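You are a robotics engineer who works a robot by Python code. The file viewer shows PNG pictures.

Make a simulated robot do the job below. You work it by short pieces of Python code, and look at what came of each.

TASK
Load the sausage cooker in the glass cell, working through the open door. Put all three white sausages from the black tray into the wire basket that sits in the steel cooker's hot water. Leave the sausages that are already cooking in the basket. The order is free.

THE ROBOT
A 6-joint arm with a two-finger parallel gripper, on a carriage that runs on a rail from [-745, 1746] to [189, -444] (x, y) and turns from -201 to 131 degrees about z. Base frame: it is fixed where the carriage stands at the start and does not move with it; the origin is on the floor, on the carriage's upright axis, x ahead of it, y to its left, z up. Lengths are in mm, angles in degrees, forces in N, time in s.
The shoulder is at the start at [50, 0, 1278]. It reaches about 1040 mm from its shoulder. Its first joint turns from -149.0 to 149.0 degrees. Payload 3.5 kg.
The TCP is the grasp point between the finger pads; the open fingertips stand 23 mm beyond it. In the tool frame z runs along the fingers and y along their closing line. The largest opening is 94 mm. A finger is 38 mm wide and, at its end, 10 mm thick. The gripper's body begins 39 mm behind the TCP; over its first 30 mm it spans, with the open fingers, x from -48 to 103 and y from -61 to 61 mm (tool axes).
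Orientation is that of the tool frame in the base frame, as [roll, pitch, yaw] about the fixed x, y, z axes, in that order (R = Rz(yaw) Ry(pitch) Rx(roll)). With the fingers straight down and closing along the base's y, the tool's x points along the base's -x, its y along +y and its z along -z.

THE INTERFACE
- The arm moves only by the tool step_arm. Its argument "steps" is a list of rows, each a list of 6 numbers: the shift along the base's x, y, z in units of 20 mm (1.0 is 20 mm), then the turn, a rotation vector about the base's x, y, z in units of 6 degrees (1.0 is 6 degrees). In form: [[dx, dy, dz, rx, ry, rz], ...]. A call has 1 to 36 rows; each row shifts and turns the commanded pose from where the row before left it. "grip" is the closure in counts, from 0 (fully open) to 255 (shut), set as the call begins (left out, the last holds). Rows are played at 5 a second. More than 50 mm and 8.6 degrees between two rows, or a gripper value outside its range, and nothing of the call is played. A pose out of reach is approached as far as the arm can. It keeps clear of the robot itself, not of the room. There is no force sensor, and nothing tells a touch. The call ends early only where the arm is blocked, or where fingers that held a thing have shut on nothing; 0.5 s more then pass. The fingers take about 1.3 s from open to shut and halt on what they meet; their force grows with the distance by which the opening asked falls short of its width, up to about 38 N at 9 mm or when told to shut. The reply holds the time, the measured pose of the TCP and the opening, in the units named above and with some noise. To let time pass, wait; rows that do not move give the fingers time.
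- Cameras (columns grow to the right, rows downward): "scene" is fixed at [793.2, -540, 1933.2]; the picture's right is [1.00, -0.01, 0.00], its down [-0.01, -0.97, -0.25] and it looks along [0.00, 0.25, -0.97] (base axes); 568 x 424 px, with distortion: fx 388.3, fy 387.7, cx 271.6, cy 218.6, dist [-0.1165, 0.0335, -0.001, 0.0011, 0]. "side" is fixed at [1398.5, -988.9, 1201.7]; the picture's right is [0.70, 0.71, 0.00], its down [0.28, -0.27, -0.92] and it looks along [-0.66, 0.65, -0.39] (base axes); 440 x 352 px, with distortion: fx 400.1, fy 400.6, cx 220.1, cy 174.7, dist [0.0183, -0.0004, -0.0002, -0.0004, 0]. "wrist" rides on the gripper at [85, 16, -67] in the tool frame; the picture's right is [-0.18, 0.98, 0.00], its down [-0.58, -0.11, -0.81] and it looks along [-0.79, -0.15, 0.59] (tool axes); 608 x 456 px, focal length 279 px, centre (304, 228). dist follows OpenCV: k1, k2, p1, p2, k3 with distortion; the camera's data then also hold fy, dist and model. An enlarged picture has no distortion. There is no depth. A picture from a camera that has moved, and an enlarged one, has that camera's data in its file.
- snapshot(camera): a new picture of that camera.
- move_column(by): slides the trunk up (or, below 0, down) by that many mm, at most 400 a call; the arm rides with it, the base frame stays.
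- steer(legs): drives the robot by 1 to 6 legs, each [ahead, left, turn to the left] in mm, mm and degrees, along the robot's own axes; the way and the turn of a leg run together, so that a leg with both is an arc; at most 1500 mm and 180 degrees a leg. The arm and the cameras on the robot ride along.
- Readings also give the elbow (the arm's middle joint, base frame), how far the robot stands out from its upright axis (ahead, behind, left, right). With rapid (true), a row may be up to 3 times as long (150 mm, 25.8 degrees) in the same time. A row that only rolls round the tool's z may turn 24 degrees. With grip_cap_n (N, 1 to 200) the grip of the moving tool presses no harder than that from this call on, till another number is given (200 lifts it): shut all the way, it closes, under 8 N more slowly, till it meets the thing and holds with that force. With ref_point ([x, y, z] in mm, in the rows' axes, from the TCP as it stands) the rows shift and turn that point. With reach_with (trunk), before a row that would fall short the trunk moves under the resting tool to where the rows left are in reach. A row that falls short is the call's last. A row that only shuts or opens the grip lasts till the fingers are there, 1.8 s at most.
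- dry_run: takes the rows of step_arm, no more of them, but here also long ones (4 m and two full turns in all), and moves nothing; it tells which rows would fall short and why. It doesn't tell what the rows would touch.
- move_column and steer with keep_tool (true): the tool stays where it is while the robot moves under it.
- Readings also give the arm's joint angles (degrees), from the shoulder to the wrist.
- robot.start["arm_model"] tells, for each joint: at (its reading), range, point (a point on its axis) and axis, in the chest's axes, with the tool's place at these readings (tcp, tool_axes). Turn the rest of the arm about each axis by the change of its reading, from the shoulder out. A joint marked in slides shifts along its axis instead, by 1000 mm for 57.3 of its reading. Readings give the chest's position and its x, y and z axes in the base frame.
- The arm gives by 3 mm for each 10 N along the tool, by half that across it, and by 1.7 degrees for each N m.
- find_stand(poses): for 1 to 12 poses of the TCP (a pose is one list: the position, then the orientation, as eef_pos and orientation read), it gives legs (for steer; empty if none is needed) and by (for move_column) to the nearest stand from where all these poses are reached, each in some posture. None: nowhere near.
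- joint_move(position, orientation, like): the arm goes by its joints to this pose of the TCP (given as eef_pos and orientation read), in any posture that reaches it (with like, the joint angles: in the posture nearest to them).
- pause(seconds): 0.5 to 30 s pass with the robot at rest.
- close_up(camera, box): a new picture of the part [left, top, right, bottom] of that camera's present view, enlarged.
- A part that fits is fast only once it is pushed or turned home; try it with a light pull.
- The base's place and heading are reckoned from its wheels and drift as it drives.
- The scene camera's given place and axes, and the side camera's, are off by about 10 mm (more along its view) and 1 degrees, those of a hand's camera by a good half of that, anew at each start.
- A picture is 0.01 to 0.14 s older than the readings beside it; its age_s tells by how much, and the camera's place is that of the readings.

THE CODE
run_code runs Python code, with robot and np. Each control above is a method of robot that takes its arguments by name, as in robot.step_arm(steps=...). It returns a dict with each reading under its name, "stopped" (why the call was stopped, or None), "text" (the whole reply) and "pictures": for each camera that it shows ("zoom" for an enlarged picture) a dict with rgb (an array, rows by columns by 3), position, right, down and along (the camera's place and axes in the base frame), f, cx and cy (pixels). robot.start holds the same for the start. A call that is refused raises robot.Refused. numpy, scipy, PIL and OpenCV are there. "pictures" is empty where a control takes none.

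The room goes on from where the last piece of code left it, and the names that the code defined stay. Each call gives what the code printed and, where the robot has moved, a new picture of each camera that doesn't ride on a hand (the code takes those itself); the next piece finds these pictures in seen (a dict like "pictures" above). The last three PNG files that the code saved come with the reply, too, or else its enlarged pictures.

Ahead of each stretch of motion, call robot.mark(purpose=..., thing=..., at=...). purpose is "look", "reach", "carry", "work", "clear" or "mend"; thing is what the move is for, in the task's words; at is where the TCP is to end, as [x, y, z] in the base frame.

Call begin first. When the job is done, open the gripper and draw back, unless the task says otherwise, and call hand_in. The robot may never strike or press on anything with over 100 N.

Request:
begin()

```text
The code runs in /workdir/runs/start0.
time_s: 0.0
eef_pos: [350.9, -361.7, 1106.8]
orientation: [180.0, 0.1, -179.9]
width: 93.9
joint angles: [50.2, 0.0, 2.0, 2.0, 0.0, -90.0, -50.2]
elbow: [287.6, -284.5, 1279.9]
trunk travel left (down, up): [-803.0, 167.0]
robot x, y, heading: [2.4, 1.9, -0.1]
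stands out: [403.0, 939.0, 1986.0, 684.0]
chest position: [-0.1, -0.9, 1276.9]
chest axes: [[1.0, 0.0, 0.0], [0.0, 1.0, 0.0], [0.0, 0.0, 1.0]]
at 0 s; pictures: scene, side
```

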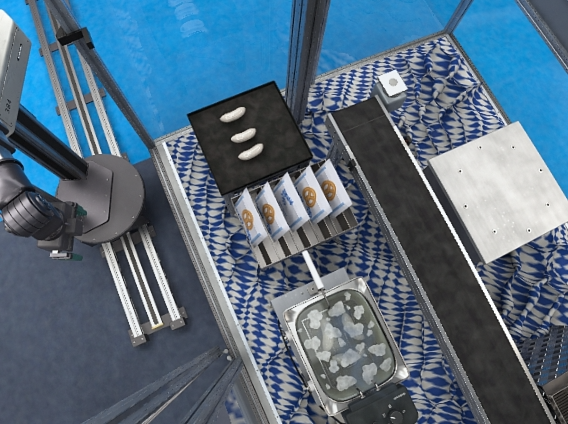

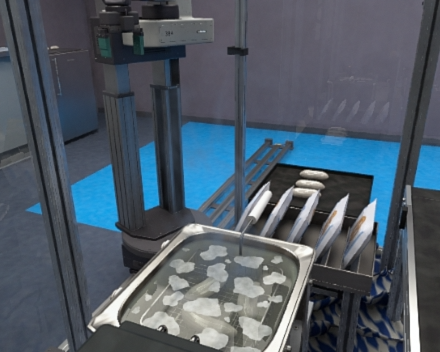

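```python
from PIL import Image
import json
print({k:(v if k!='pictures' else list(v)) for k,v in robot.start.items()})
def sv(p,name,s=1):
    im=Image.fromarray(np.asarray(p['rgb']).astype('uint8'))
    if s!=1: im=im.resize((int(im.width*s),int(im.height*s)),Image.LANCZOS)
    im.save(name)
r=robot.snapshot(camera='scene'); sc=r['pictures']['scene']; sv(sc,'scene.png',2)
r=robot.snapshot(camera='side'); sd=r['pictures']['side']; sv(sd,'side.png',2.5)
r=robot.snapshot(camera='wrist'); w=r['pictures']['wrist']; sv(w,'wrist.png',1.5)
for p in (sc,sd,w): print({k:v for k,v in p.items() if k!='rgb'})
```

```text
{'stopped': None, 'text': 'time_s: 0.0\neef_pos: [350.9, -361.7, 1106.8]\norientation: [180.0, 0.1, -179.9]\nwidth: 93.9\njoint angles: [50.2, 0.0, 2.0, 2.0, 0.0, -90.0, -50.2]\nelbow: [287.6, -284.5, 1279.9]\ntrunk travel left (down, up): [-803.0, 167.0]\nrobot x, y, heading: [2.4, 1.9, -0.1]\nstands out: [403.0, 939.0, 1986.0, 684.0]\nchest position: [-0.1, -0.9, 1276.9]\nchest axes: [[1.0, 0.0, 0.0], [0.0, 1.0, 0.0], [0.0, 0.0, 1.0]]', 'time_s': 0.0, 'eef_pos': [350.9, -361.7, 1106.8], 'orientation': [180.0, 0.1, -179.9], 'width': 93.9, 'joint angles': [50.2, 0.0, 2.0, 2.0, 0.0, -90.0, -50.2], 'elbow': [287.6, -284.5, 1279.9], 'trunk travel left (down, up)': [-803.0, 167.0], 'robot x, y, heading': [2.4, 1.9, -0.1], 'stands out': [403.0, 939.0, 1986.0, 684.0], 'chest position': [-0.1, -0.9, 1276.9], 'chest axes': [[1.0, 0.0, 0.0], [0.0, 1.0, 0.0], [0.0, 0.0, 1.0]], 'pictures': ['scene', 'wrist', 'side'], 'arm_model': {'at': [50.24, 0.0, 2.0, 2.0, 0.0, -90.0, -50.23], 'range': [[-147.0, 147.0], [0.0, 0.0], [0.0, 14.0], [0.0, 14.0], [-164.0, 164.0], [-115.0, 115.0], [-172.0, 172.0]], 'point': [[50.0, 0.0, -110.0], [50.0, 0.0, 0.0], [251.4, -242.1, 0.0], [286.5, -284.3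, 0.0], [286.5, -284.3, 0.0], [350.5, -361.1, 0.0], [350.5, -361.1, -65.0]], 'axis': [[0.0, 0.0, -1.0], [0.0, 0.0, 0.0], [0.6396, -0.7687, 0.0], [0.6396, -0.7687, 0.0], [0.6396, -0.7687, 0.0], [-0.7687, -0.6396, 0.0001], [0.0, 0.0, -1.0]], 'slides': [False, False, True, True, False, False, False], 'tcp': [350.5, -361.1, -172.0], 'tool_axes': [[-1.0, 0.0001, 0.0], [0.0, 1.0, 0.0], [0.0, 0.0, -1.0]]}}
{'position': array([ 793.2, -540. , 1933.2]), 'right': array([ 0.9999, -0.0125,  0.    ]), 'down': array([-0.0121, -0.9684, -0.249 ]), 'along': array([ 0.0031,  0.249 , -0.9685]), 'f': 388.3, 'cx': 271.6, 'cy': 218.6, 'fy': 387.7, 'dist': array([-0.1165,  0.0335, -0.001 ,  0.0011,  0.    ]), 'model': 'radial', 'age_s': 0.115}
{'position': array([1398.5, -988.9, 1201.7]), 'right': array([0.702 , 0.7122, 0.    ]), 'down': array([ 0.2766, -0.2727, -0.9215]), 'along': array([-0.6563,  0.6469, -0.3884]), 'f': 400.1, 'cx': 220.1, 'cy': 174.7, 'fy': 400.6, 'dist': array([ 0.0183, -0.0004, -0.0002, -0.0004,  0.    ]), 'model': 'radial', 'age_s': 0.086}
{'position': array([ 265.5, -344.2, 1173.8]), 'right': array([0.1847, 0.9828, 0.0012]), 'down': array([ 0.5809, -0.1102,  0.8065]), 'along': array([ 0.7927, -0.1483, -0.5913]), 'f': 279.0, 'cx': 304.0, 'cy': 228.0, 'age_s': 0.028}
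at 0 s; pictures: scene.png, side.png, wrist.png
```

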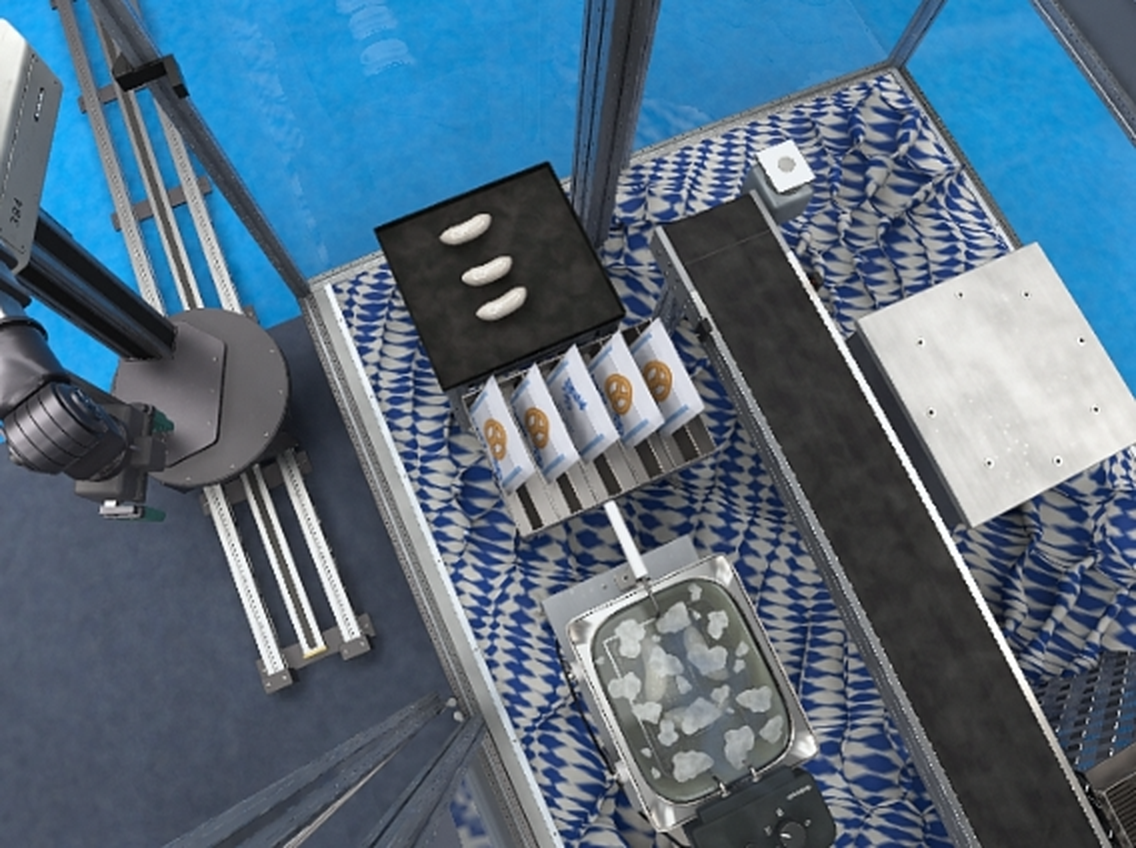

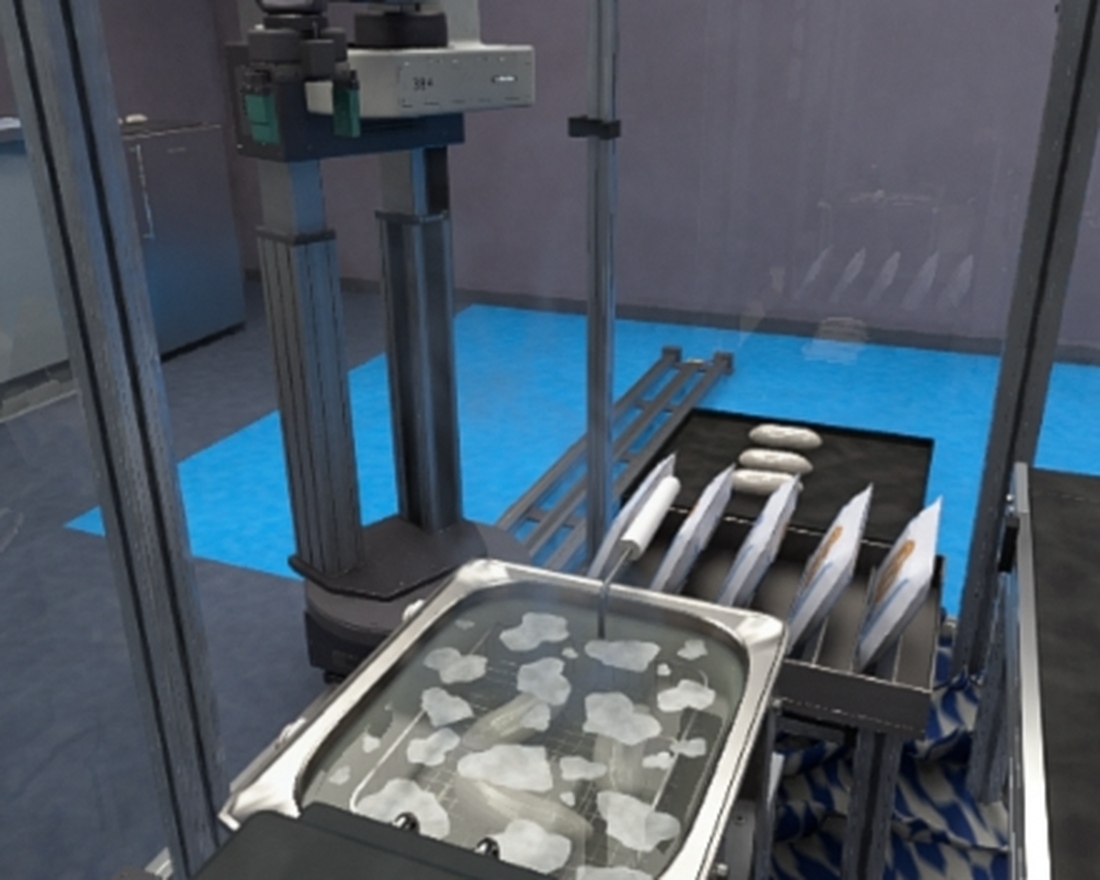

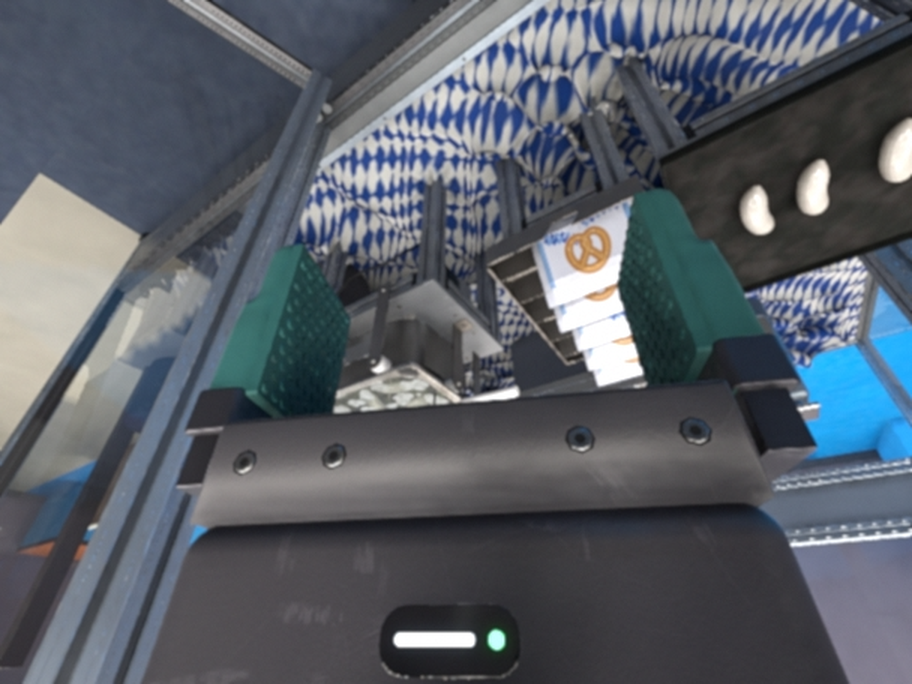

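```python
def zoom(cam,box,name):
    r=robot.close_up(camera=cam,box=box); p=r['pictures']['zoom']; sv(p,name); print(name,p['rgb'].shape,{k:v for k,v in p.items() if k!='rgb'}); return p
z1=zoom('scene',[180,70,330,200],'z1.png')
z2=zoom('scene',[260,240,430,424],'z2.png')
z3=zoom('side',[240,140,390,260],'z3.png')
```

```text
z1.png (421, 568, 3) {'position': array([ 793.2, -540. , 1933.2]), 'right': array([ 0.9999, -0.0125,  0.    ]), 'down': array([-0.0121, -0.9684, -0.249 ]), 'along': array([ 0.0031,  0.249 , -0.9685]), 'f': 1224.4, 'cx': 338.2, 'cy': 479.9, 'age_s': 0.115}
z2.png (421, 568, 3) {'position': array([ 793.2, -540. , 1933.2]), 'right': array([ 0.9999, -0.0125,  0.    ]), 'down': array([-0.0121, -0.9684, -0.249 ]), 'along': array([ 0.0031,  0.249 , -0.9685]), 'f': 837.7, 'cx': 117.4, 'cy': -46.4, 'age_s': 0.115}
z3.png (351, 440, 3) {'position': array([1398.5, -988.9, 1201.7]), 'right': array([0.702 , 0.7122, 0.    ]), 'down': array([ 0.2766, -0.2727, -0.9215]), 'along': array([-0.6563,  0.6469, -0.3884]), 'f': 1171.1, 'cx': -57.2, 'cy': 101.4, 'age_s': 0.086}
at 0 s; pictures: z1.png, z2.png, z3.png
```

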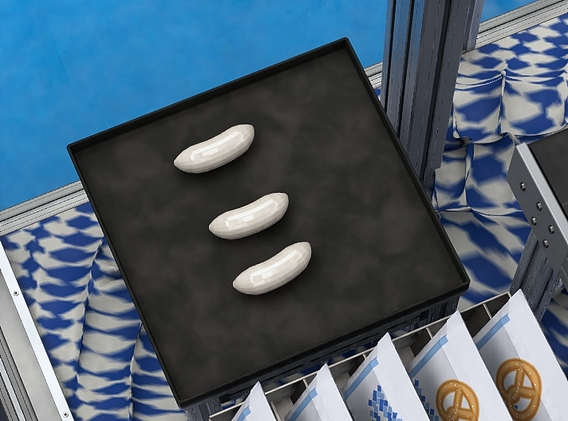

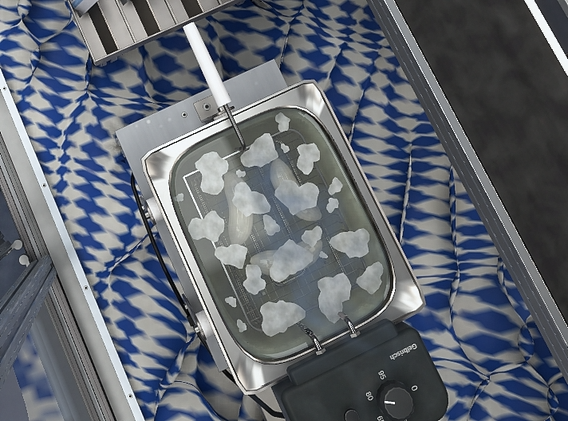

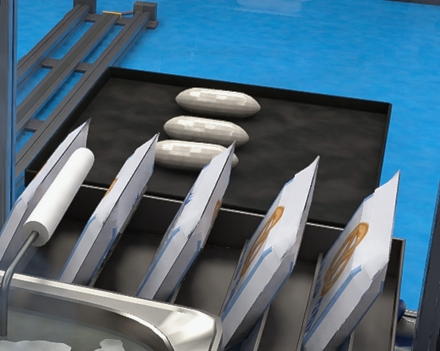

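```python
z4=zoom('side',[80,180,330,352],'z4.png'); sv(z4,'z4.png',2.5)
z5=zoom('scene',[280,275,410,415],'z5.png'); sv(z5,'z5.png',2)
z6=zoom('wrist',[428,30,608,200],'z6.png'); sv(z6,'z6.png',1.5)
```

```text
z4.png (351, 440, 3) {'position': array([1398.5, -988.9, 1201.7]), 'right': array([0.702 , 0.7122, 0.    ]), 'down': array([ 0.2766, -0.2727, -0.9215]), 'along': array([-0.6563,  0.6469, -0.3884]), 'f': 705.4, 'cx': 246.3, 'cy': 37.8, 'age_s': 0.086}
z5.png (421, 568, 3) {'position': array([ 793.2, -540. , 1933.2]), 'right': array([ 0.9999, -0.0125,  0.    ]), 'down': array([-0.0121, -0.9684, -0.249 ]), 'along': array([ 0.0031,  0.249 , -0.9685]), 'f': 1096.7, 'cx': 67.9, 'cy': -160.1, 'age_s': 0.115}
z6.png (456, 608, 3) {'position': array([ 265.5, -344.2, 1173.8]), 'right': array([0.1847, 0.9828, 0.0012]), 'down': array([ 0.5809, -0.1102,  0.8065]), 'along': array([ 0.7927, -0.1483, -0.5913]), 'f': 748.4, 'cx': -207.4, 'cy': 531.1, 'age_s': 0.028}
at 0 s; pictures: z4.png, z5.png, z6.png
```

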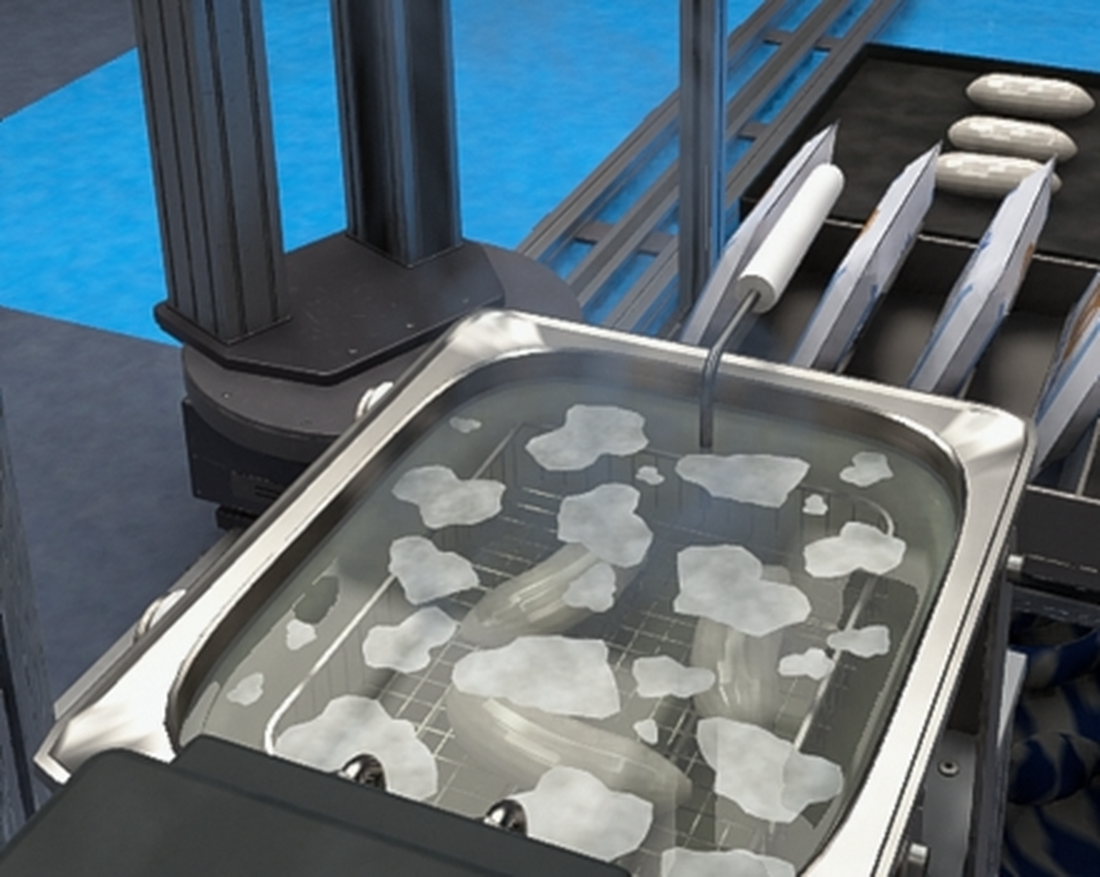

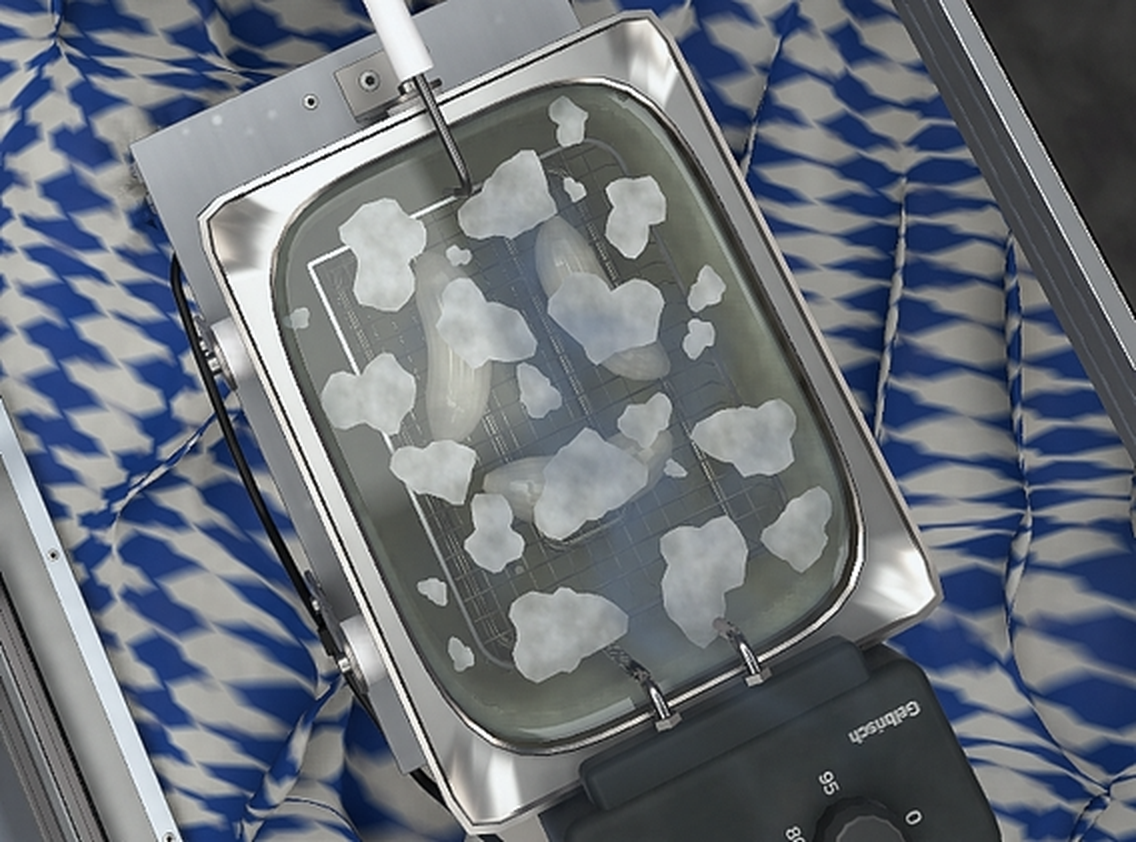

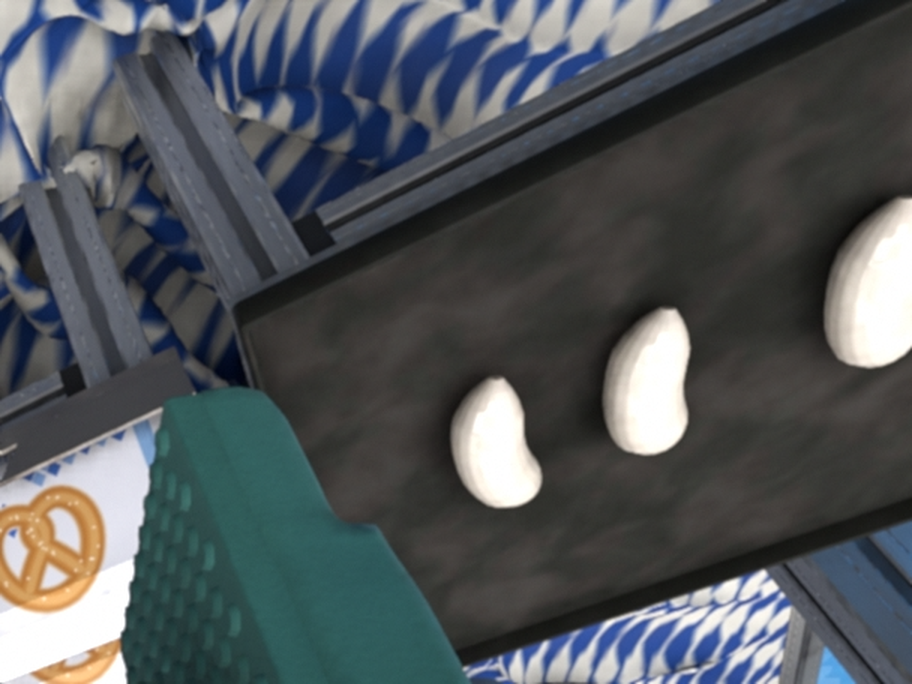

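```python
import cv2
np.set_printoptions(precision=1,suppress=True)
def ray(p,u,v,s=1):
    u=(u+.5)/s-.5; v=(v+.5)/s-.5
    x=(u-p['cx'])/p['f']; y=(v-p['cy'])/p.get('fy',p['f'])
    if 'dist' in p:
        x,y=cv2.undistortPoints(np.array([[[x,y]]],float),np.eye(3),np.array(p['dist'],float))[0,0]
    d=np.array(p['along'])+x*np.array(p['right'])+y*np.array(p['down'])
    return np.array(p['position'],float),d/np.linalg.norm(d)
def tri(*rs):
    A=np.zeros((3,3));b=np.zeros(3)
    for o,d in rs:
        M=np.eye(3)-np.outer(d,d);A+=M;b+=M@o
    X=np.linalg.solve(A,b)
    return X,np.array([np.linalg.norm(np.cross(X-o,d)) for o,d in rs])
def onz(r,z):
    o,d=r; return o+d*(z-o[2])/d[2]
def proj(p,X,s=1):
    q=np.array(X,float)-p['position']; z=q@p['along']; x=q@p['right']/z;y=q@p['down']/z
    if 'dist' in p:
        k1,k2,p1,p2,k3=p['dist']; r2=x*x+y*y; k=1+k1*r2+k2*r2*r2
        x,y=x*k+2*p1*x*y+p2*(r2+2*x*x),y*k+p1*(r2+2*y*y)+2*p2*x*y
    return (np.array([x*p['f']+p['cx'],y*p.get('fy',p['f'])+p['cy']])+.5)*s-.5
print('tray FL',tri(ray(z1,68,146),ray(z3,111,68)))
print('tray FR',tri(ray(z1,346,38),ray(z3,391,104)))
print('tray NL',tri(ray(z1,181,405),ray(z3,22,178),ray(z6,233,305,1.5)),tri(ray(z1,181,405),ray(z6,233,305,1.5)))
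print('A left',tri(ray(z1,175,163),ray(z3,176,99),ray(z6,903,198,1.5)),tri(ray(z1,175,163),ray(z3,176,99)))
print('A right',tri(ray(z1,254,127),ray(z3,261,108)))
print('B left',tri(ray(z1,209,228),ray(z3,164,127),ray(z6,670,310,1.5)),tri(ray(z1,209,228),ray(z6,670,310,1.5)))
print('B right',tri(ray(z1,287,196),ray(z3,249,139)))
print('C left',tri(ray(z1,234,286),ray(z6,498,379,1.5)))
print('C right',tri(ray(z1,310,244),ray(z3,238,160)))
print('cooker far left',tri(ray(z5,203,213,2),ray(z4,480,313,2.5)))
print('cooker far right',tri(ray(z5,640,12,2),ray(z4,1022,415,2.5)))
print('cooker near left',tri(ray(z5,470,832,2),ray(z4,37,760,2.5)))
print('handle base',tri(ray(z5,418,78,2),ray(z4,752,296,2.5)))
print('handle end',tri(ray(z2,190,25),ray(z4,829,175,2.5)))
print('basket far left',tri(ray(z5,309,265,2),ray(z4,523,424,2.5)))
print('basket far right',tri(ray(z5,612,143,2),ray(z4,880,505,2.5)))
print('basket near left',tri(ray(z5,490,660,2),ray(z4,270,748,2.5)))
print('foam small1',tri(ray(z5,299,318,2),ray(z4,465,424,2.5)))
print('foam small2',tri(ray(z5,574,188,2),ray(z4,815,504,2.5)))
print('foam small3',tri(ray(z5,460,653,2),ray(z4,247,689,2.5)))
print('foam small4',tri(ray(z5,675,467,2),ray(z4,647,731,2.5)))
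print('saus in 1',tri(ray(z5,450,440,2),ray(z4,462,632,2.5)))
print('saus in 2',tri(ray(z5,483,482,2),ray(z4,450,695,2.5)))
for a,b in [((258,381),(90,119)),((325,364),(158,134)),((388,333),(235,141)),((458,312),(319,156)),((521,289),(399,171))]:
    print('bag',tri(ray(z1,*a),ray(z3,*b)))
print('latch',tri(ray(sc,150,75,2),ray(sd,595,127,2.5)))
print('door post base',tri(ray(sc,457,717,2),ray(w,327,108,1.5)))
```

```text
tray FL (array([487. , 220.2, 618.5]), array([9.5, 9.5]))
tray FR (array([821.5, 358.5, 624. ]), array([9.4, 9.4]))
tray NL (array([ 629.9, -117.6,  622.8]), array([8.4, 6.5, 7.3])) (array([ 624.3, -123.8,  635.1]), array([5.4, 5.4]))
A left (array([623.5, 180. , 629.7]), array([13.5,  8. ,  7.9])) (array([613.9, 195.1, 617.8]), array([7.7, 7.7]))
A right (array([708.8, 241. , 620. ]), array([8.7, 8.7]))
B left (array([664.4,  96.8, 630.9]), array([13. ,  8.4,  7.1])) (array([655.4,  82.7, 651.9]), array([5., 5.]))
B right (array([748.1, 150.1, 619.4]), array([8.7, 8.7]))
C left (array([683.5,  13.7, 649.4]), array([3.6, 3.6]))
C right (array([774.1,  86.1, 622.5]), array([7.8, 7.8]))
cooker far left (array([ 829.2, -522.8,  780.3]), array([2.8, 2.8]))
cooker far right (array([1061.4, -422.6,  784.6]), array([5.7, 5.7]))
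cooker near left (array([ 949.9, -812.7,  780.9]), array([1.4, 1.4]))
handle base (array([ 940. , -457.1,  807.6]), array([4.4, 4.4]))
handle end (array([ 896.8, -350.2,  817.7]), array([4.8, 4.8]))
basket far left (array([ 885.3, -548.2,  756.1]), array([4.3, 4.3]))
basket far right (array([1043.8, -490.4,  764.6]), array([2.3, 2.3]))
basket near left (array([ 969. , -740.5,  750.9]), array([3.2, 3.2]))
foam small1 (array([ 878.1, -574.8,  765.1]), array([3.5, 3.5]))
foam small2 (array([1023.9, -511.5,  765.3]), array([4.5, 4.5]))
foam small3 (array([ 951.8, -735.9,  763.5]), array([2., 2.]))
foam small4 (array([1065.4, -650. ,  763.2]), array([2.9, 2.9]))
saus in 1 (array([ 955.2, -639.4,  734.4]), array([1.1, 1.1]))
saus in 2 (array([ 972.5, -660.6,  726.9]), array([1.4, 1.4]))
bag (array([ 718.8, -115.7,  718.8]), array([5.9, 5.9]))
bag (array([789.6, -97.5, 718.9]), array([6.4, 6.4]))
bag (array([856.7, -65.2, 722.7]), array([6.6, 6.6]))
bag (array([932.2, -42.6, 724.3]), array([7.6, 7.6]))
bag (array([999.8, -17.7, 723.8]), array([6.9, 6.9]))
latch (array([ 236.9,  246.6, 1032.7]), array([7.1, 7.1]))
door post base (array([ 617.8, -694.5,  266. ]), array([11.7, 11.7]))
at 0 s; pictures: none, as the robot has not moved
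```

```python
print(robot.dry_run(steps=[[15,15,0,0,0,4.3],[0,10,-10,0,0,0],[0,0,-13,0,0,0]])['text'])
print(robot.find_stand(poses=[[665,205,640,180,0,-154],[725,45,640,180,0,-154],[1000,-620,800,180,0,-157],[1040,-700,800,180,0,-157]])['text'])
U=np.array([0.920,0.392,0]);V=np.array([-0.392,0.920,0])
def uv(X): return np.array([X@U,X@V,X[2]])
for px in [(310,80),(170,0),(327,108),(140,235),(40,175)]:
    print(px,[uv(onz(ray(w,*px,1.5),z)) for z in (0,266)])
print('box', tri(ray(sc,60,85,2),ray(sd,534,104,2.5)), tri(ray(sc,30,42,2),ray(sd,534,45,2.5)))
z7=zoom('scene',[0,280,300,424],'z7.png'); sv(z7,'z7.png',2)
z8=zoom('scene',[0,0,200,280],'z8.png'); sv(z8,'z8.png',2)
z9=zoom('side',[70,0,270,130],'z9.png'); sv(z9,'z9.png',2.5)
```

```text
would fall short: row 2, 3 (row 2: the arm can't take that pose from this posture; short by 284.0 mm and 0.0 degrees; no clear posture reaches the last pose from here; with reach_with the robot looks for a place from which the rows are in reach)
legs: None
by: None
(310, 80) [array([ 290.5, -989.5,    0. ]), array([ 249.4, -860.6,  266. ])]
(170, 0) [array([    5.9, -1121.2,     0. ]), array([  29.3, -962.5,  266. ])]
(327, 108) [array([  362.2, -1005.7,     0. ]), array([ 304.9, -873.2,  266. ])]
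(140, 235) [array([  294.1, -1877.4,     0. ]), array([  252.2, -1547.3,   266. ])]
(40, 175) [array([   10.1, -1887.3,     0. ]), array([   32.6, -1554.9,   266. ])]
box (array([ 124.8,  213.7, 1063.7]), array([9.5, 9.5])) (array([ 138.1,  205.2, 1155.1]), array([7.1, 7.1]))
z7.png (421, 568, 3) {'position': array([ 793.2, -540. , 1933.2]), 'right': array([ 1., -0.,  0.]), 'down': array([-0. , -1. , -0.2]), 'along': array([ 0. ,  0.2, -1. ]), 'f': 677.9, 'cx': 516.8, 'cy': 2.1, 'age_s': 0.115}
z8.png (421, 568, 3) {'position': array([ 793.2, -540. , 1933.2]), 'right': array([ 1., -0.,  0.]), 'down': array([-0. , -1. , -0.2]), 'along': array([ 0. ,  0.2, -1. ]), 'f': 539.0, 'cx': 449.3, 'cy': 330.1, 'age_s': 0.115}
z9.png (351, 440, 3) {'position': array([1398.5, -988.9, 1201.7]), 'right': array([0.7, 0.7, 0. ]), 'down': array([ 0.3, -0.3, -0.9]), 'along': array([-0.7,  0.6, -0.4]), 'f': 882.5, 'cx': 329.8, 'cy': 391.2, 'age_s': 0.086}
at 0 s; pictures: scene, side, z7.png, z8.png, z9.png
```

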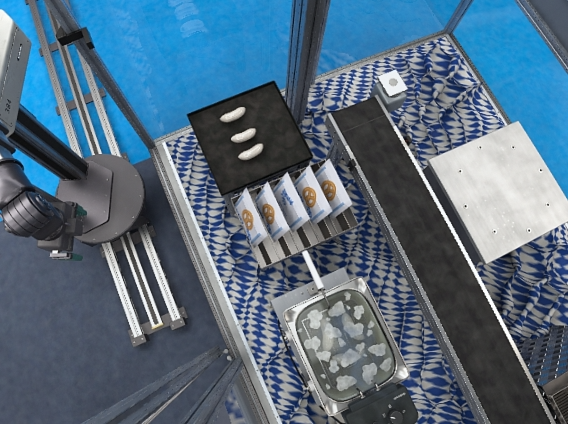

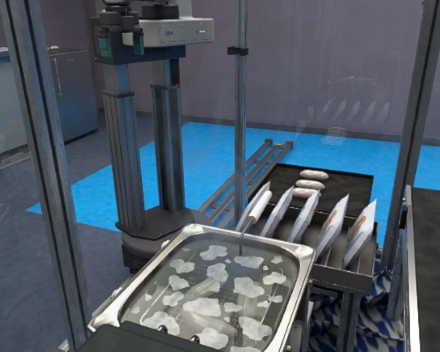

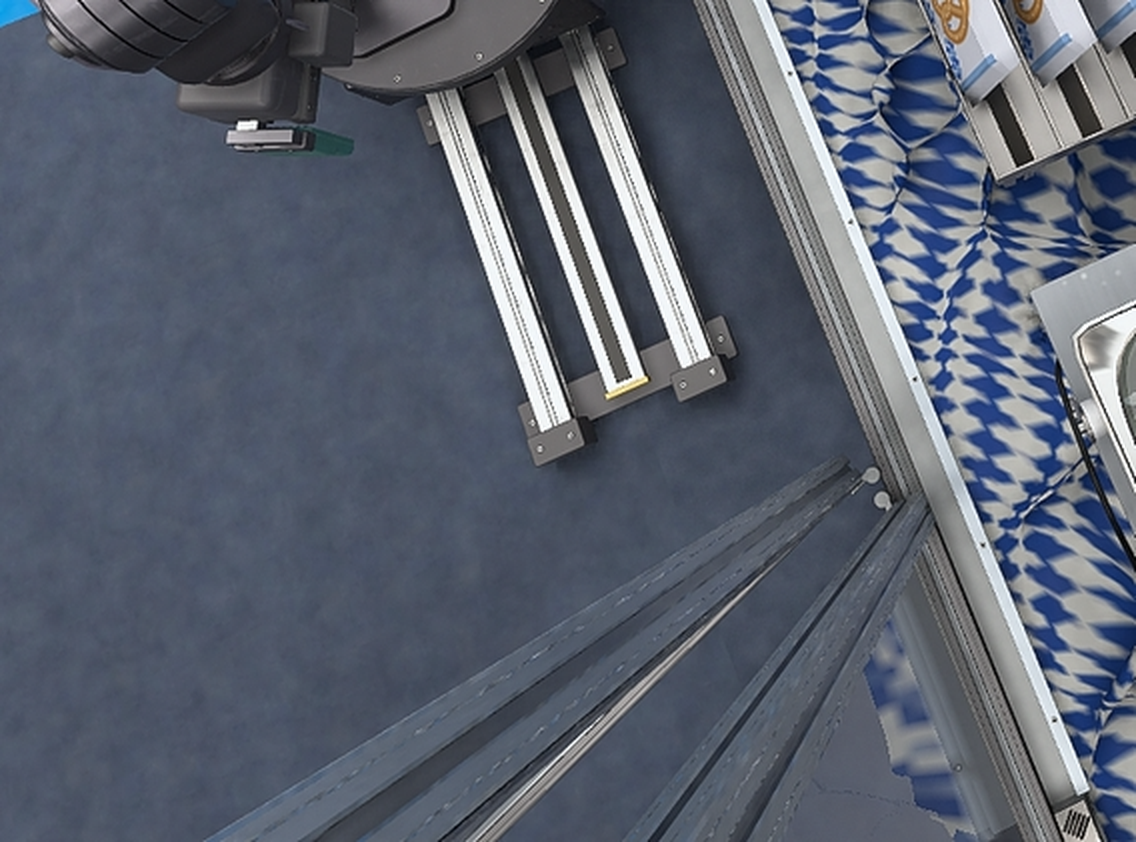

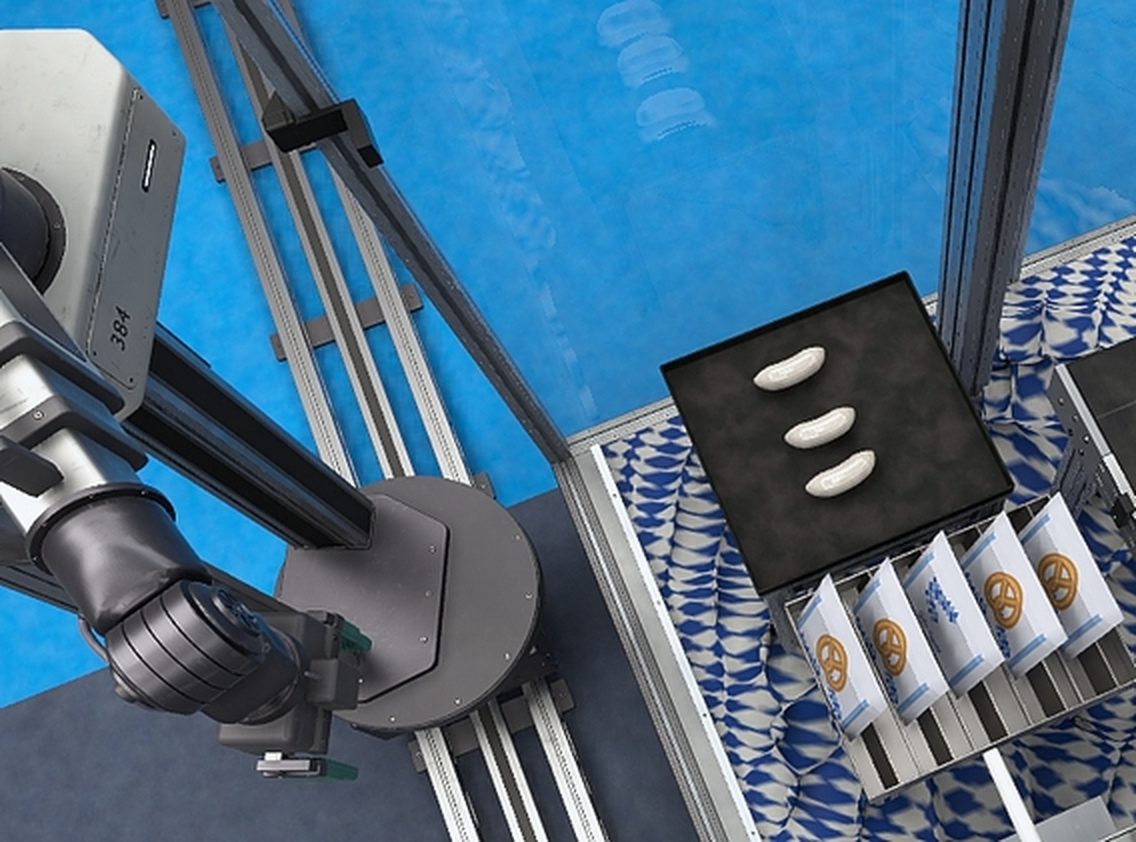

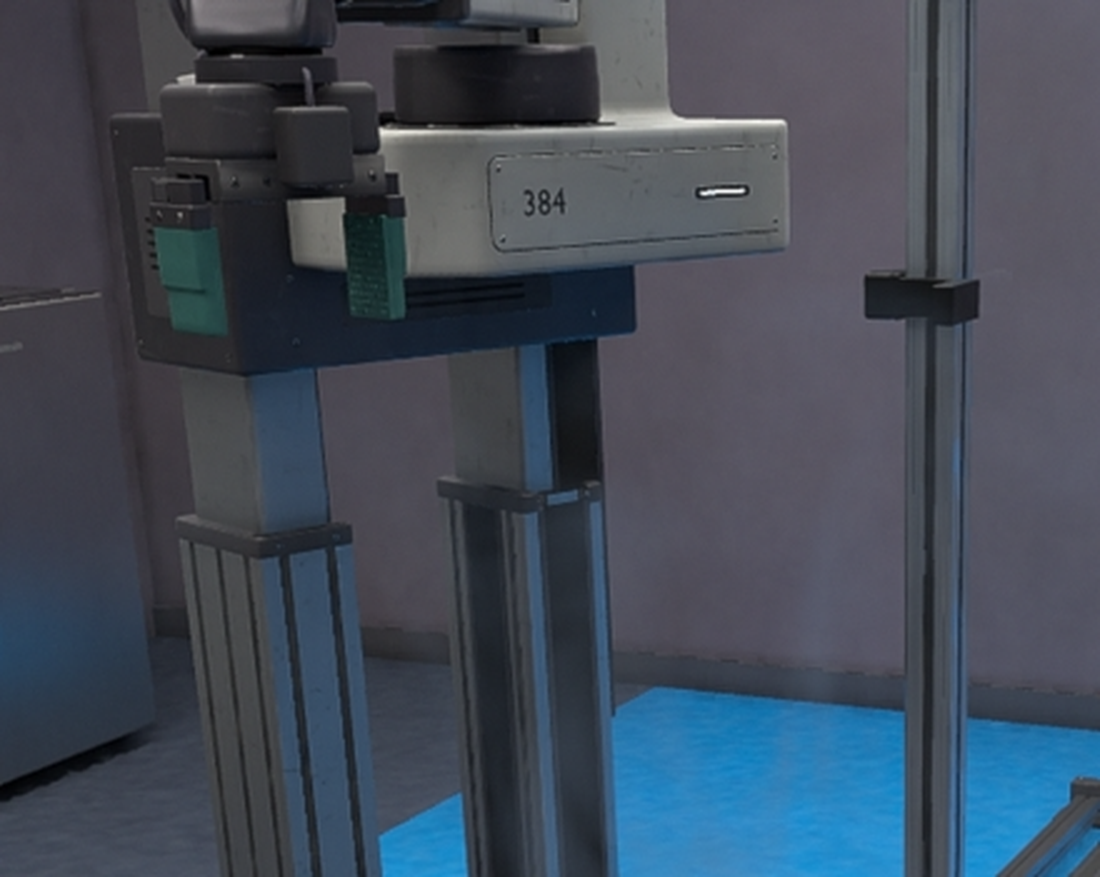

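```python
for st in ([[0,0,-1,0,0,0]],[[0,0,-1,0,0,0]]*12,[[0,0,1,0,0,0]]*8,[[0,0,-10,0,0,0]],[[15,15,0,0,0,4.3],[0,13,0,0,0,0]],[[15,15,0,0,0,4.3]]+[[1,0,0,0,0,0]]*20):
    r=robot.dry_run(steps=st); print(len(st),st[0],'->',r['text'])
print(r.keys())
for P in ([[665,205,640,180,0,-154]],[[725,45,640,180,0,-154]],[[1000,-620,800,180,0,-157]],[[665,205,800,180,0,-154],[1000,-620,800,180,0,-157]],[[665,205,640,180,0,-154],[665,205,700,180,0,-154]]):
    print(P,robot.find_stand(poses=P)['text'])
```

```text
1 [0, 0, -1, 0, 0, 0] -> would fall short: row 1 (row 1: the arm can't take that pose from this posture; short by 20.0 mm and 0.0 degrees; no clear posture reaches the last pose from here; with reach_with the robot looks for a place from which the rows are in reach)
12 [0, 0, -1, 0, 0, 0] -> would fall short: row 1, 2, 3, 4, 5, 6, 7, 8, 9, 10, 11, 12 (row 1: the arm can't take that pose from this posture; short by 20.0 mm and 0.0 degrees; no clear posture reaches the last pose from here; with reach_with the robot looks for a place from which the rows are in reach)
8 [0, 0, 1, 0, 0, 0] -> would fall short: row 1, 2, 3, 4, 5, 6, 7, 8 (row 1: the arm can't take that pose from this posture; short by 20.0 mm and 0.0 degrees; no clear posture reaches the last pose from here; with reach_with the robot looks for a place from which the rows are in reach)
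1 [0, 0, -10, 0, 0, 0] -> would fall short: row 1 (row 1: the arm can't take that pose from this posture; short by 199.0 mm and 0.0 degrees; the last pose is in reach with the trunk moved by -200.0 mm; with reach_with the robot looks for a place from which the rows are in reach)
2 [15, 15, 0, 0, 0, 4.3] -> would fall short: row 2 (row 2: the arm can't take that pose from this posture; short by 54.0 mm and 0.0 degrees; another posture of the arm reaches the last pose; with reach_with the robot looks for a place from which the rows are in reach)
21 [15, 15, 0, 0, 0, 4.3] -> would fall short: row 15, 16, 17, 18, 19, 20, 21 (row 15: joint 2, 3 at its end (1 is at the shoulder); short by 11.0 mm and 0.0 degrees; no clear posture reaches the last pose from here; with reach_with the robot looks for a place from which the rows are in reach)
dict_keys(['stopped', 'text', 'would fall short', 'pictures'])
[[665, 205, 640, 180, 0, -154]] legs: None
by: None
[[725, 45, 640, 180, 0, -154]] legs: None
by: None
[[1000, -620, 800, 180, 0, -157]] legs: None
by: None
[[665, 205, 800, 180, 0, -154], [1000, -620, 800, 180, 0, -157]] legs: None
by: None
[[665, 205, 640, 180, 0, -154], [665, 205, 700, 180, 0, -154]] legs: None
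by: None
at 0 s; pictures: scene, side
```

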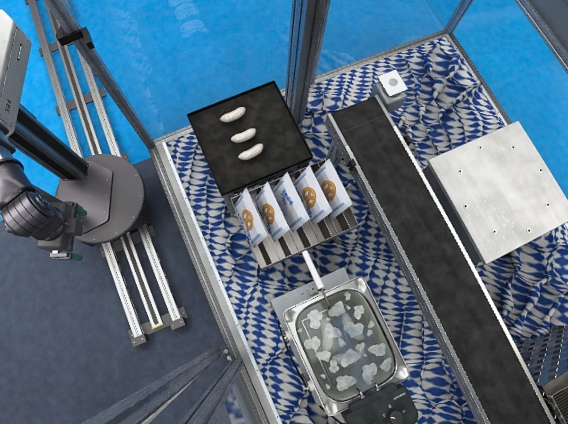

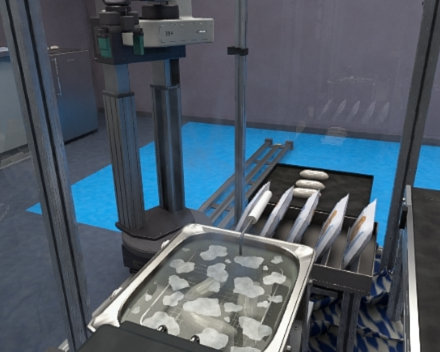

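```python
p0=np.array([350.9,-361.7])
for tgt,yaw in (((665,205),26),((725,45),26),((690,120),26),((600,300),26),((640,20),26),((665,205),0)):
    n=20; d=(np.array(tgt)-p0)/20/n
    r=robot.dry_run(steps=[[d[0],d[1],0,0,0,yaw/6/n]]*n); print(tgt,yaw,r['text'])
for z in (1106.8,906.8,806.8,706.8,606.8):
    print(z,robot.find_stand(poses=[[665,205,z,180,0,-154],[1000,-620,z,180,0,-157]])['text'].replace('\n',' '))
```

```text
(665, 205) 26 would fall short: row 16 (row 16: the arm can't take that pose from this posture; short by 23.0 mm and 1.0 degrees; another posture of the arm reaches the last pose; with reach_with the robot looks for a place from which the rows are in reach)
(725, 45) 26 would fall short: row 16 (row 16: the arm can't take that pose from this posture; short by 10.0 mm and 0.0 degrees; another posture of the arm reaches the last pose; with reach_with the robot looks for a place from which the rows are in reach)
(690, 120) 26 would fall short: row 16 (row 16: the arm can't take that pose from this posture; short by 21.0 mm and 1.0 degrees; another posture of the arm reaches the last pose; with reach_with the robot looks for a place from which the rows are in reach)
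(600, 300) 26 would fall short: row 16, 20 (row 16: the arm can't take that pose from this posture; short by 25.0 mm and 1.0 degrees; another posture of the arm reaches the last pose; with reach_with the robot looks for a place from which the rows are in reach)
(640, 20) 26 would fall short: row 16 (row 16: the arm can't take that pose from this posture; short by 13.0 mm and 1.0 degrees; another posture of the arm reaches the last pose; with reach_with the robot looks for a place from which the rows are in reach)
(665, 205) 0 would fall short: row 16 (row 16: the arm can't take that pose from this posture; short by 23.0 mm and 0.0 degrees; another posture of the arm reaches the last pose; with reach_with the robot looks for a place from which the rows are in reach)
1106.8 legs: [[174.7, -409.4, 0.0]] by: 0.0
906.8 legs: [[174.7, -409.4, 0.0]] by: -200.0
806.8 legs: [[174.7, -409.4, 0.0]] by: -300.0
706.8 legs: [[174.7, -409.4, 0.0]] by: -400.0
606.8 legs: [[174.7, -409.4, 0.0]] by: -500.0
at 0 s; pictures: scene, side
```

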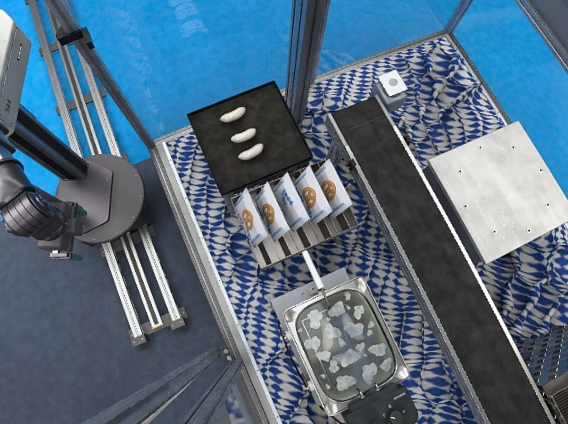

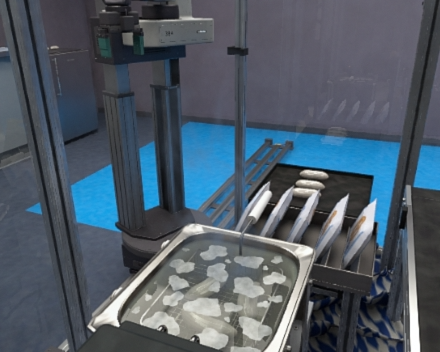

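```python
def short(r): return r['text'][:150]
for n in (14,15,17,24,30):
    d=(np.array((690,120))-p0)/20/n
    print(n,short(robot.dry_run(steps=[[d[0],d[1],0,0,0,26/6/n]]*n)))
n=20;d=(np.array((690,120))-p0)/20/n
for dz in (-2,-1,-.5,.5,1,2):
    st=[[d[0],d[1],0,0,0,26/6/n] for i in range(n)]; st[0][2]=dz/20
    print(dz,short(robot.dry_run(steps=st)))
print(short(robot.dry_run(steps=[[0.1,0,0,0,0,0]]*30)))
```

```text
14 would fall short: row 14 (row 14: the arm can't take that pose from this posture; short by 10.0 mm and 0.0 degrees; another posture of the arm reaches
15 every row is in reach
17 would fall short: row 16 (row 16: the arm can't take that pose from this posture; short by 25.0 mm and 1.0 degrees; another posture of the arm reaches
24 would fall short: row 16 (row 16: the arm can't take that pose from this posture; short by 13.0 mm and 1.0 degrees; another posture of the arm reaches
30 every row is in reach
-2 would fall short: row 5, 14 (row 5: the arm can't take that pose from this posture; short by 21.0 mm and 1.0 degrees; no clear posture reaches the las
-1 every row is in reach
-0.5 would fall short: row 16 (row 16: the arm can't take that pose from this posture; short by 11.0 mm and 0.0 degrees; another posture of the arm reaches
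0.5 would fall short: row 16 (row 16: the arm can't take that pose from this posture; short by 31.0 mm and 1.0 degrees; another posture of the arm reaches
1 would fall short: row 14 (row 14: the arm can't take that pose from this posture; short by 19.0 mm and 1.0 degrees; another posture of the arm reaches
2 would fall short: row 1 (row 1: the arm can't take that pose from this posture; short by 10.0 mm and 0.0 degrees; no clear posture reaches the last po
every row is in reach
at 0 s; pictures: scene, side
```

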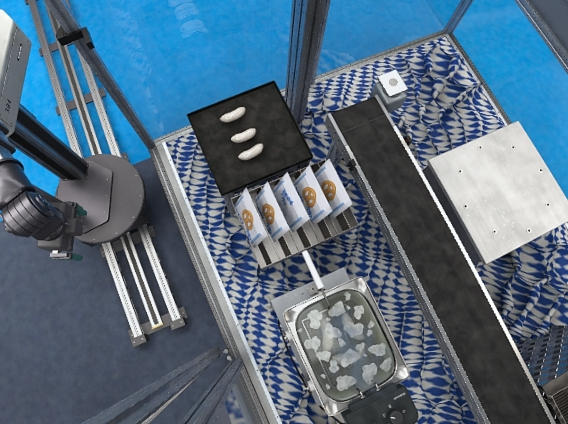

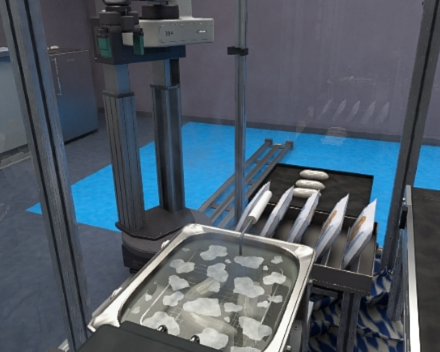

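```python
from scipy.optimize import least_squares
from scipy.spatial.transform import Rotation as Rot
for p in (sc,z1,z2,z5,z7,z8): p['cam']=0
for p in (sd,z3,z4,z9): p['cam']=1
for p in (w,z6): p['cam']=2
OBS={
'trayFL':[(z1,68,146,1),(z3,111,68,1)],'trayFR':[(z1,346,38,1),(z3,391,104,1)],
'trayNL':[(z1,181,405,1),(z3,22,178,1),(z6,233,305,1.5)],
'Al':[(z1,175,163,1),(z3,176,99,1),(z6,903,198,1.5)],'Ar':[(z1,254,127,1),(z3,261,108,1)],
'Bl':[(z1,209,228,1),(z3,164,127,1),(z6,670,310,1.5)],'Br':[(z1,287,196,1),(z3,249,139,1)],
'Cl':[(z1,234,286,1),(z6,498,379,1.5)],'Cr':[(z1,310,244,1),(z3,238,160,1)],
'ckFL':[(z5,203,213,2),(z4,480,313,2.5),(w,412,366,1.5)],'ckFR':[(z5,640,12,2),(z4,1022,415,2.5)],'ckNL':[(z5,470,832,2),(z4,37,760,2.5)],
'hb':[(z5,418,78,2),(z4,752,296,2.5)],'he':[(z2,190,25,1),(z4,829,175,2.5)],
'bFL':[(z5,309,265,2),(z4,523,424,2.5)],
'f1':[(z5,299,318,2),(z4,465,424,2.5)],'f2':[(z5,574,188,2),(z4,815,504,2.5)],'f3':[(z5,460,653,2),(z4,247,689,2.5)],'f4':[(z5,675,467,2),(z4,647,731,2.5)],
'fingN':[(z8,357,770,2),(z9,225,333,2.5)],'fingF':[(z8,369,645,2),(z9,398,319,2.5)]}
for i,(a,b) in enumerate([((258,381),(90,119)),((325,364),(158,134)),((388,333),(235,141)),((458,312),(319,156)),((521,289),(399,171))]):
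    OBS['bag%d'%i]=[(z1,*a,1),(z3,*b,1)]
KNOWN={'fingN':([368,-413.5,1083],2.5),'fingF':([368,-309.5,1083],2.5)}
LEVEL=[['trayFL','trayFR','trayNL'],['Al','Ar','Bl','Br','Cl','Cr'],['ckFL','ckFR','ckNL'],['f1','f2','f3','f4']]
def adj(p,c):
    R=np.array([p['right'],p['down'],p['along']],float).T
    q=dict(p); q['position']=np.array(p['position'])+R@c[:3]
    R2=R@Rot.from_rotvec(np.radians(c[3:])).as_matrix(); q['right'],q['down'],q['along']=R2.T
    return q
def BA():
    names=list(OBS)
    X0=np.array([tri(*[ray(*o) for o in OBS[n]])[0] for n in names])
    def res(x):
        C=x[:18].reshape(3,6);X=dict(zip(names,x[18:].reshape(-1,3)));r=[]
        for n in names:
            for p,u,v,s in OBS[n]:
                sig=s*max(1.0,p['f']/(279 if p['cam']==2 else 390)*0.5)
                r+=list((proj(adj(p,C[p['cam']]),X[n],s)-[u,v])/sig)
        for n,(k,s) in KNOWN.items(): r+=list((X[n]-k)/s)
        for L in LEVEL:
            z=np.array([X[n][2] for n in L]); r+=list((z-z.mean())/1.0)
        r+=list(C[0]/[6,6,12,.6,.6,.6])+list(C[1]/[6,6,12,.6,.6,.6])+list(C[2]/[3.5,3.5,6,.35,.35,.35])
        return np.array(r)
    s=least_squares(res,np.r_[np.zeros(18),X0.ravel()],loss='soft_l1')
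    return s.x[:18].reshape(3,6),dict(zip(names,s.x[18:].reshape(-1,3))),s.cost
C,X,cost=BA(); print(np.round(C,2).tolist(),cost)
for n in X: print(n,X[n],uv(X[n]))
def ortho(p,z,u0,u1,v0,v1,s=3):
    uu,vv=np.meshgrid(np.arange(u0,u1,1/s),np.arange(v1,v0,-1/s))
    P=uu[...,None]*U+vv[...,None]*V+[0,0,z]; q=P-p['position']
    zz=q@p['along']; mx=(q@p['right'])/zz*p['f']+p['cx']; my=(q@p['down'])/zz*p['f']+p['cy']
    im=cv2.remap(np.asarray(p['rgb']).astype('uint8'),mx.astype('f4'),my.astype('f4'),cv2.INTER_CUBIC)
    for a in range(int(np.ceil(u0/50))*50,int(u1),50):
        for b in range(int(np.ceil(v0/50))*50,int(v1),50):
            c=(int((a-u0)*s),int((v1-b)*s)); cv2.circle(im,c,2,(255,0,0),-1); cv2.putText(im,f'{a},{b}',c,0,.35,(255,255,0))
    return im
Image.fromarray(ortho(adj(z5,C[0]),750,520,860,-1160,-780,2.5)).save('o.png')
```

```text
[[0.01, -0.5, -1.38, -0.51, 0.26, 0.06], [-1.71, 0.23, 1.15, 0.42, -0.74, 0.56], [-2.24, 1.38, -4.27, -0.12, -0.22, -0.33]] 17.48972729895152
trayFL [492.8 189.6 636. ] [527.7 -18.7 636. ]
trayFR [819.9 328.3 636.1] [883.  -19.4 636.1]
trayNL [ 625.2 -132.7  634.9] [ 523.2 -367.1  634.9]
Al [619.9 159.9 640.2] [633.  -95.9 640.2]
Ar [711.  208.2 640.2] [735.8 -87.1 640.2]
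Bl [660.5  80.3 640.5] [ 639.2 -185.   640.5]
Br [749.8 119.5 640. ] [ 736.7 -184.   640. ]
Cl [688.5  10.6 640.4] [ 637.6 -260.1  640.4]
Cr [774.8  59.  640.4] [ 735.9 -249.5  640.4]
ckFL [ 831.1 -535.9  794.9] [ 554.6 -818.8  794.9]
ckFR [1059.8 -436.7  795.8] [ 803.8 -817.2  795.8]
ckNL [ 951.7 -821.8  795.6] [  553.4 -1129.1   795.6]
hb [ 940.2 -470.9  819.7] [ 680.4 -801.8  819.7]
he [ 897.  -365.5  829.5] [ 681.9 -687.8  829.5]
bFL [ 886.7 -561.4  770.5] [ 595.7 -864.   770.5]
f1 [ 879.4 -587.4  778.8] [ 578.7 -885.1  778.8]
f2 [1023.4 -525.2  778.6] [ 735.7 -884.3  778.6]
f3 [ 953.3 -746.4  778.6] [  584.4 -1060.4   778.6]
f4 [1065.4 -662.2  778.3] [  720.6 -1026.9   778.3]
fingN [ 368.8 -412.5 1083.1] [ 177.7 -524.  1083.1]
fingF [ 367.7 -309.4 1081.9] [ 217.  -428.8 1081.9]
bag0 [ 721.  -137.2  734.9] [ 609.5 -408.8  734.9]
bag1 [ 790.5 -119.   734.1] [ 680.6 -419.4  734.1]
bag2 [856.3 -86.9 737. ] [ 753.7 -415.7  737. ]
bag3 [930.6 -64.3 737.7] [ 831.  -424.   737.7]
bag4 [996.8 -39.8 736.5] [ 901.5 -427.3  736.5]
at 0 s; pictures: o.png
```

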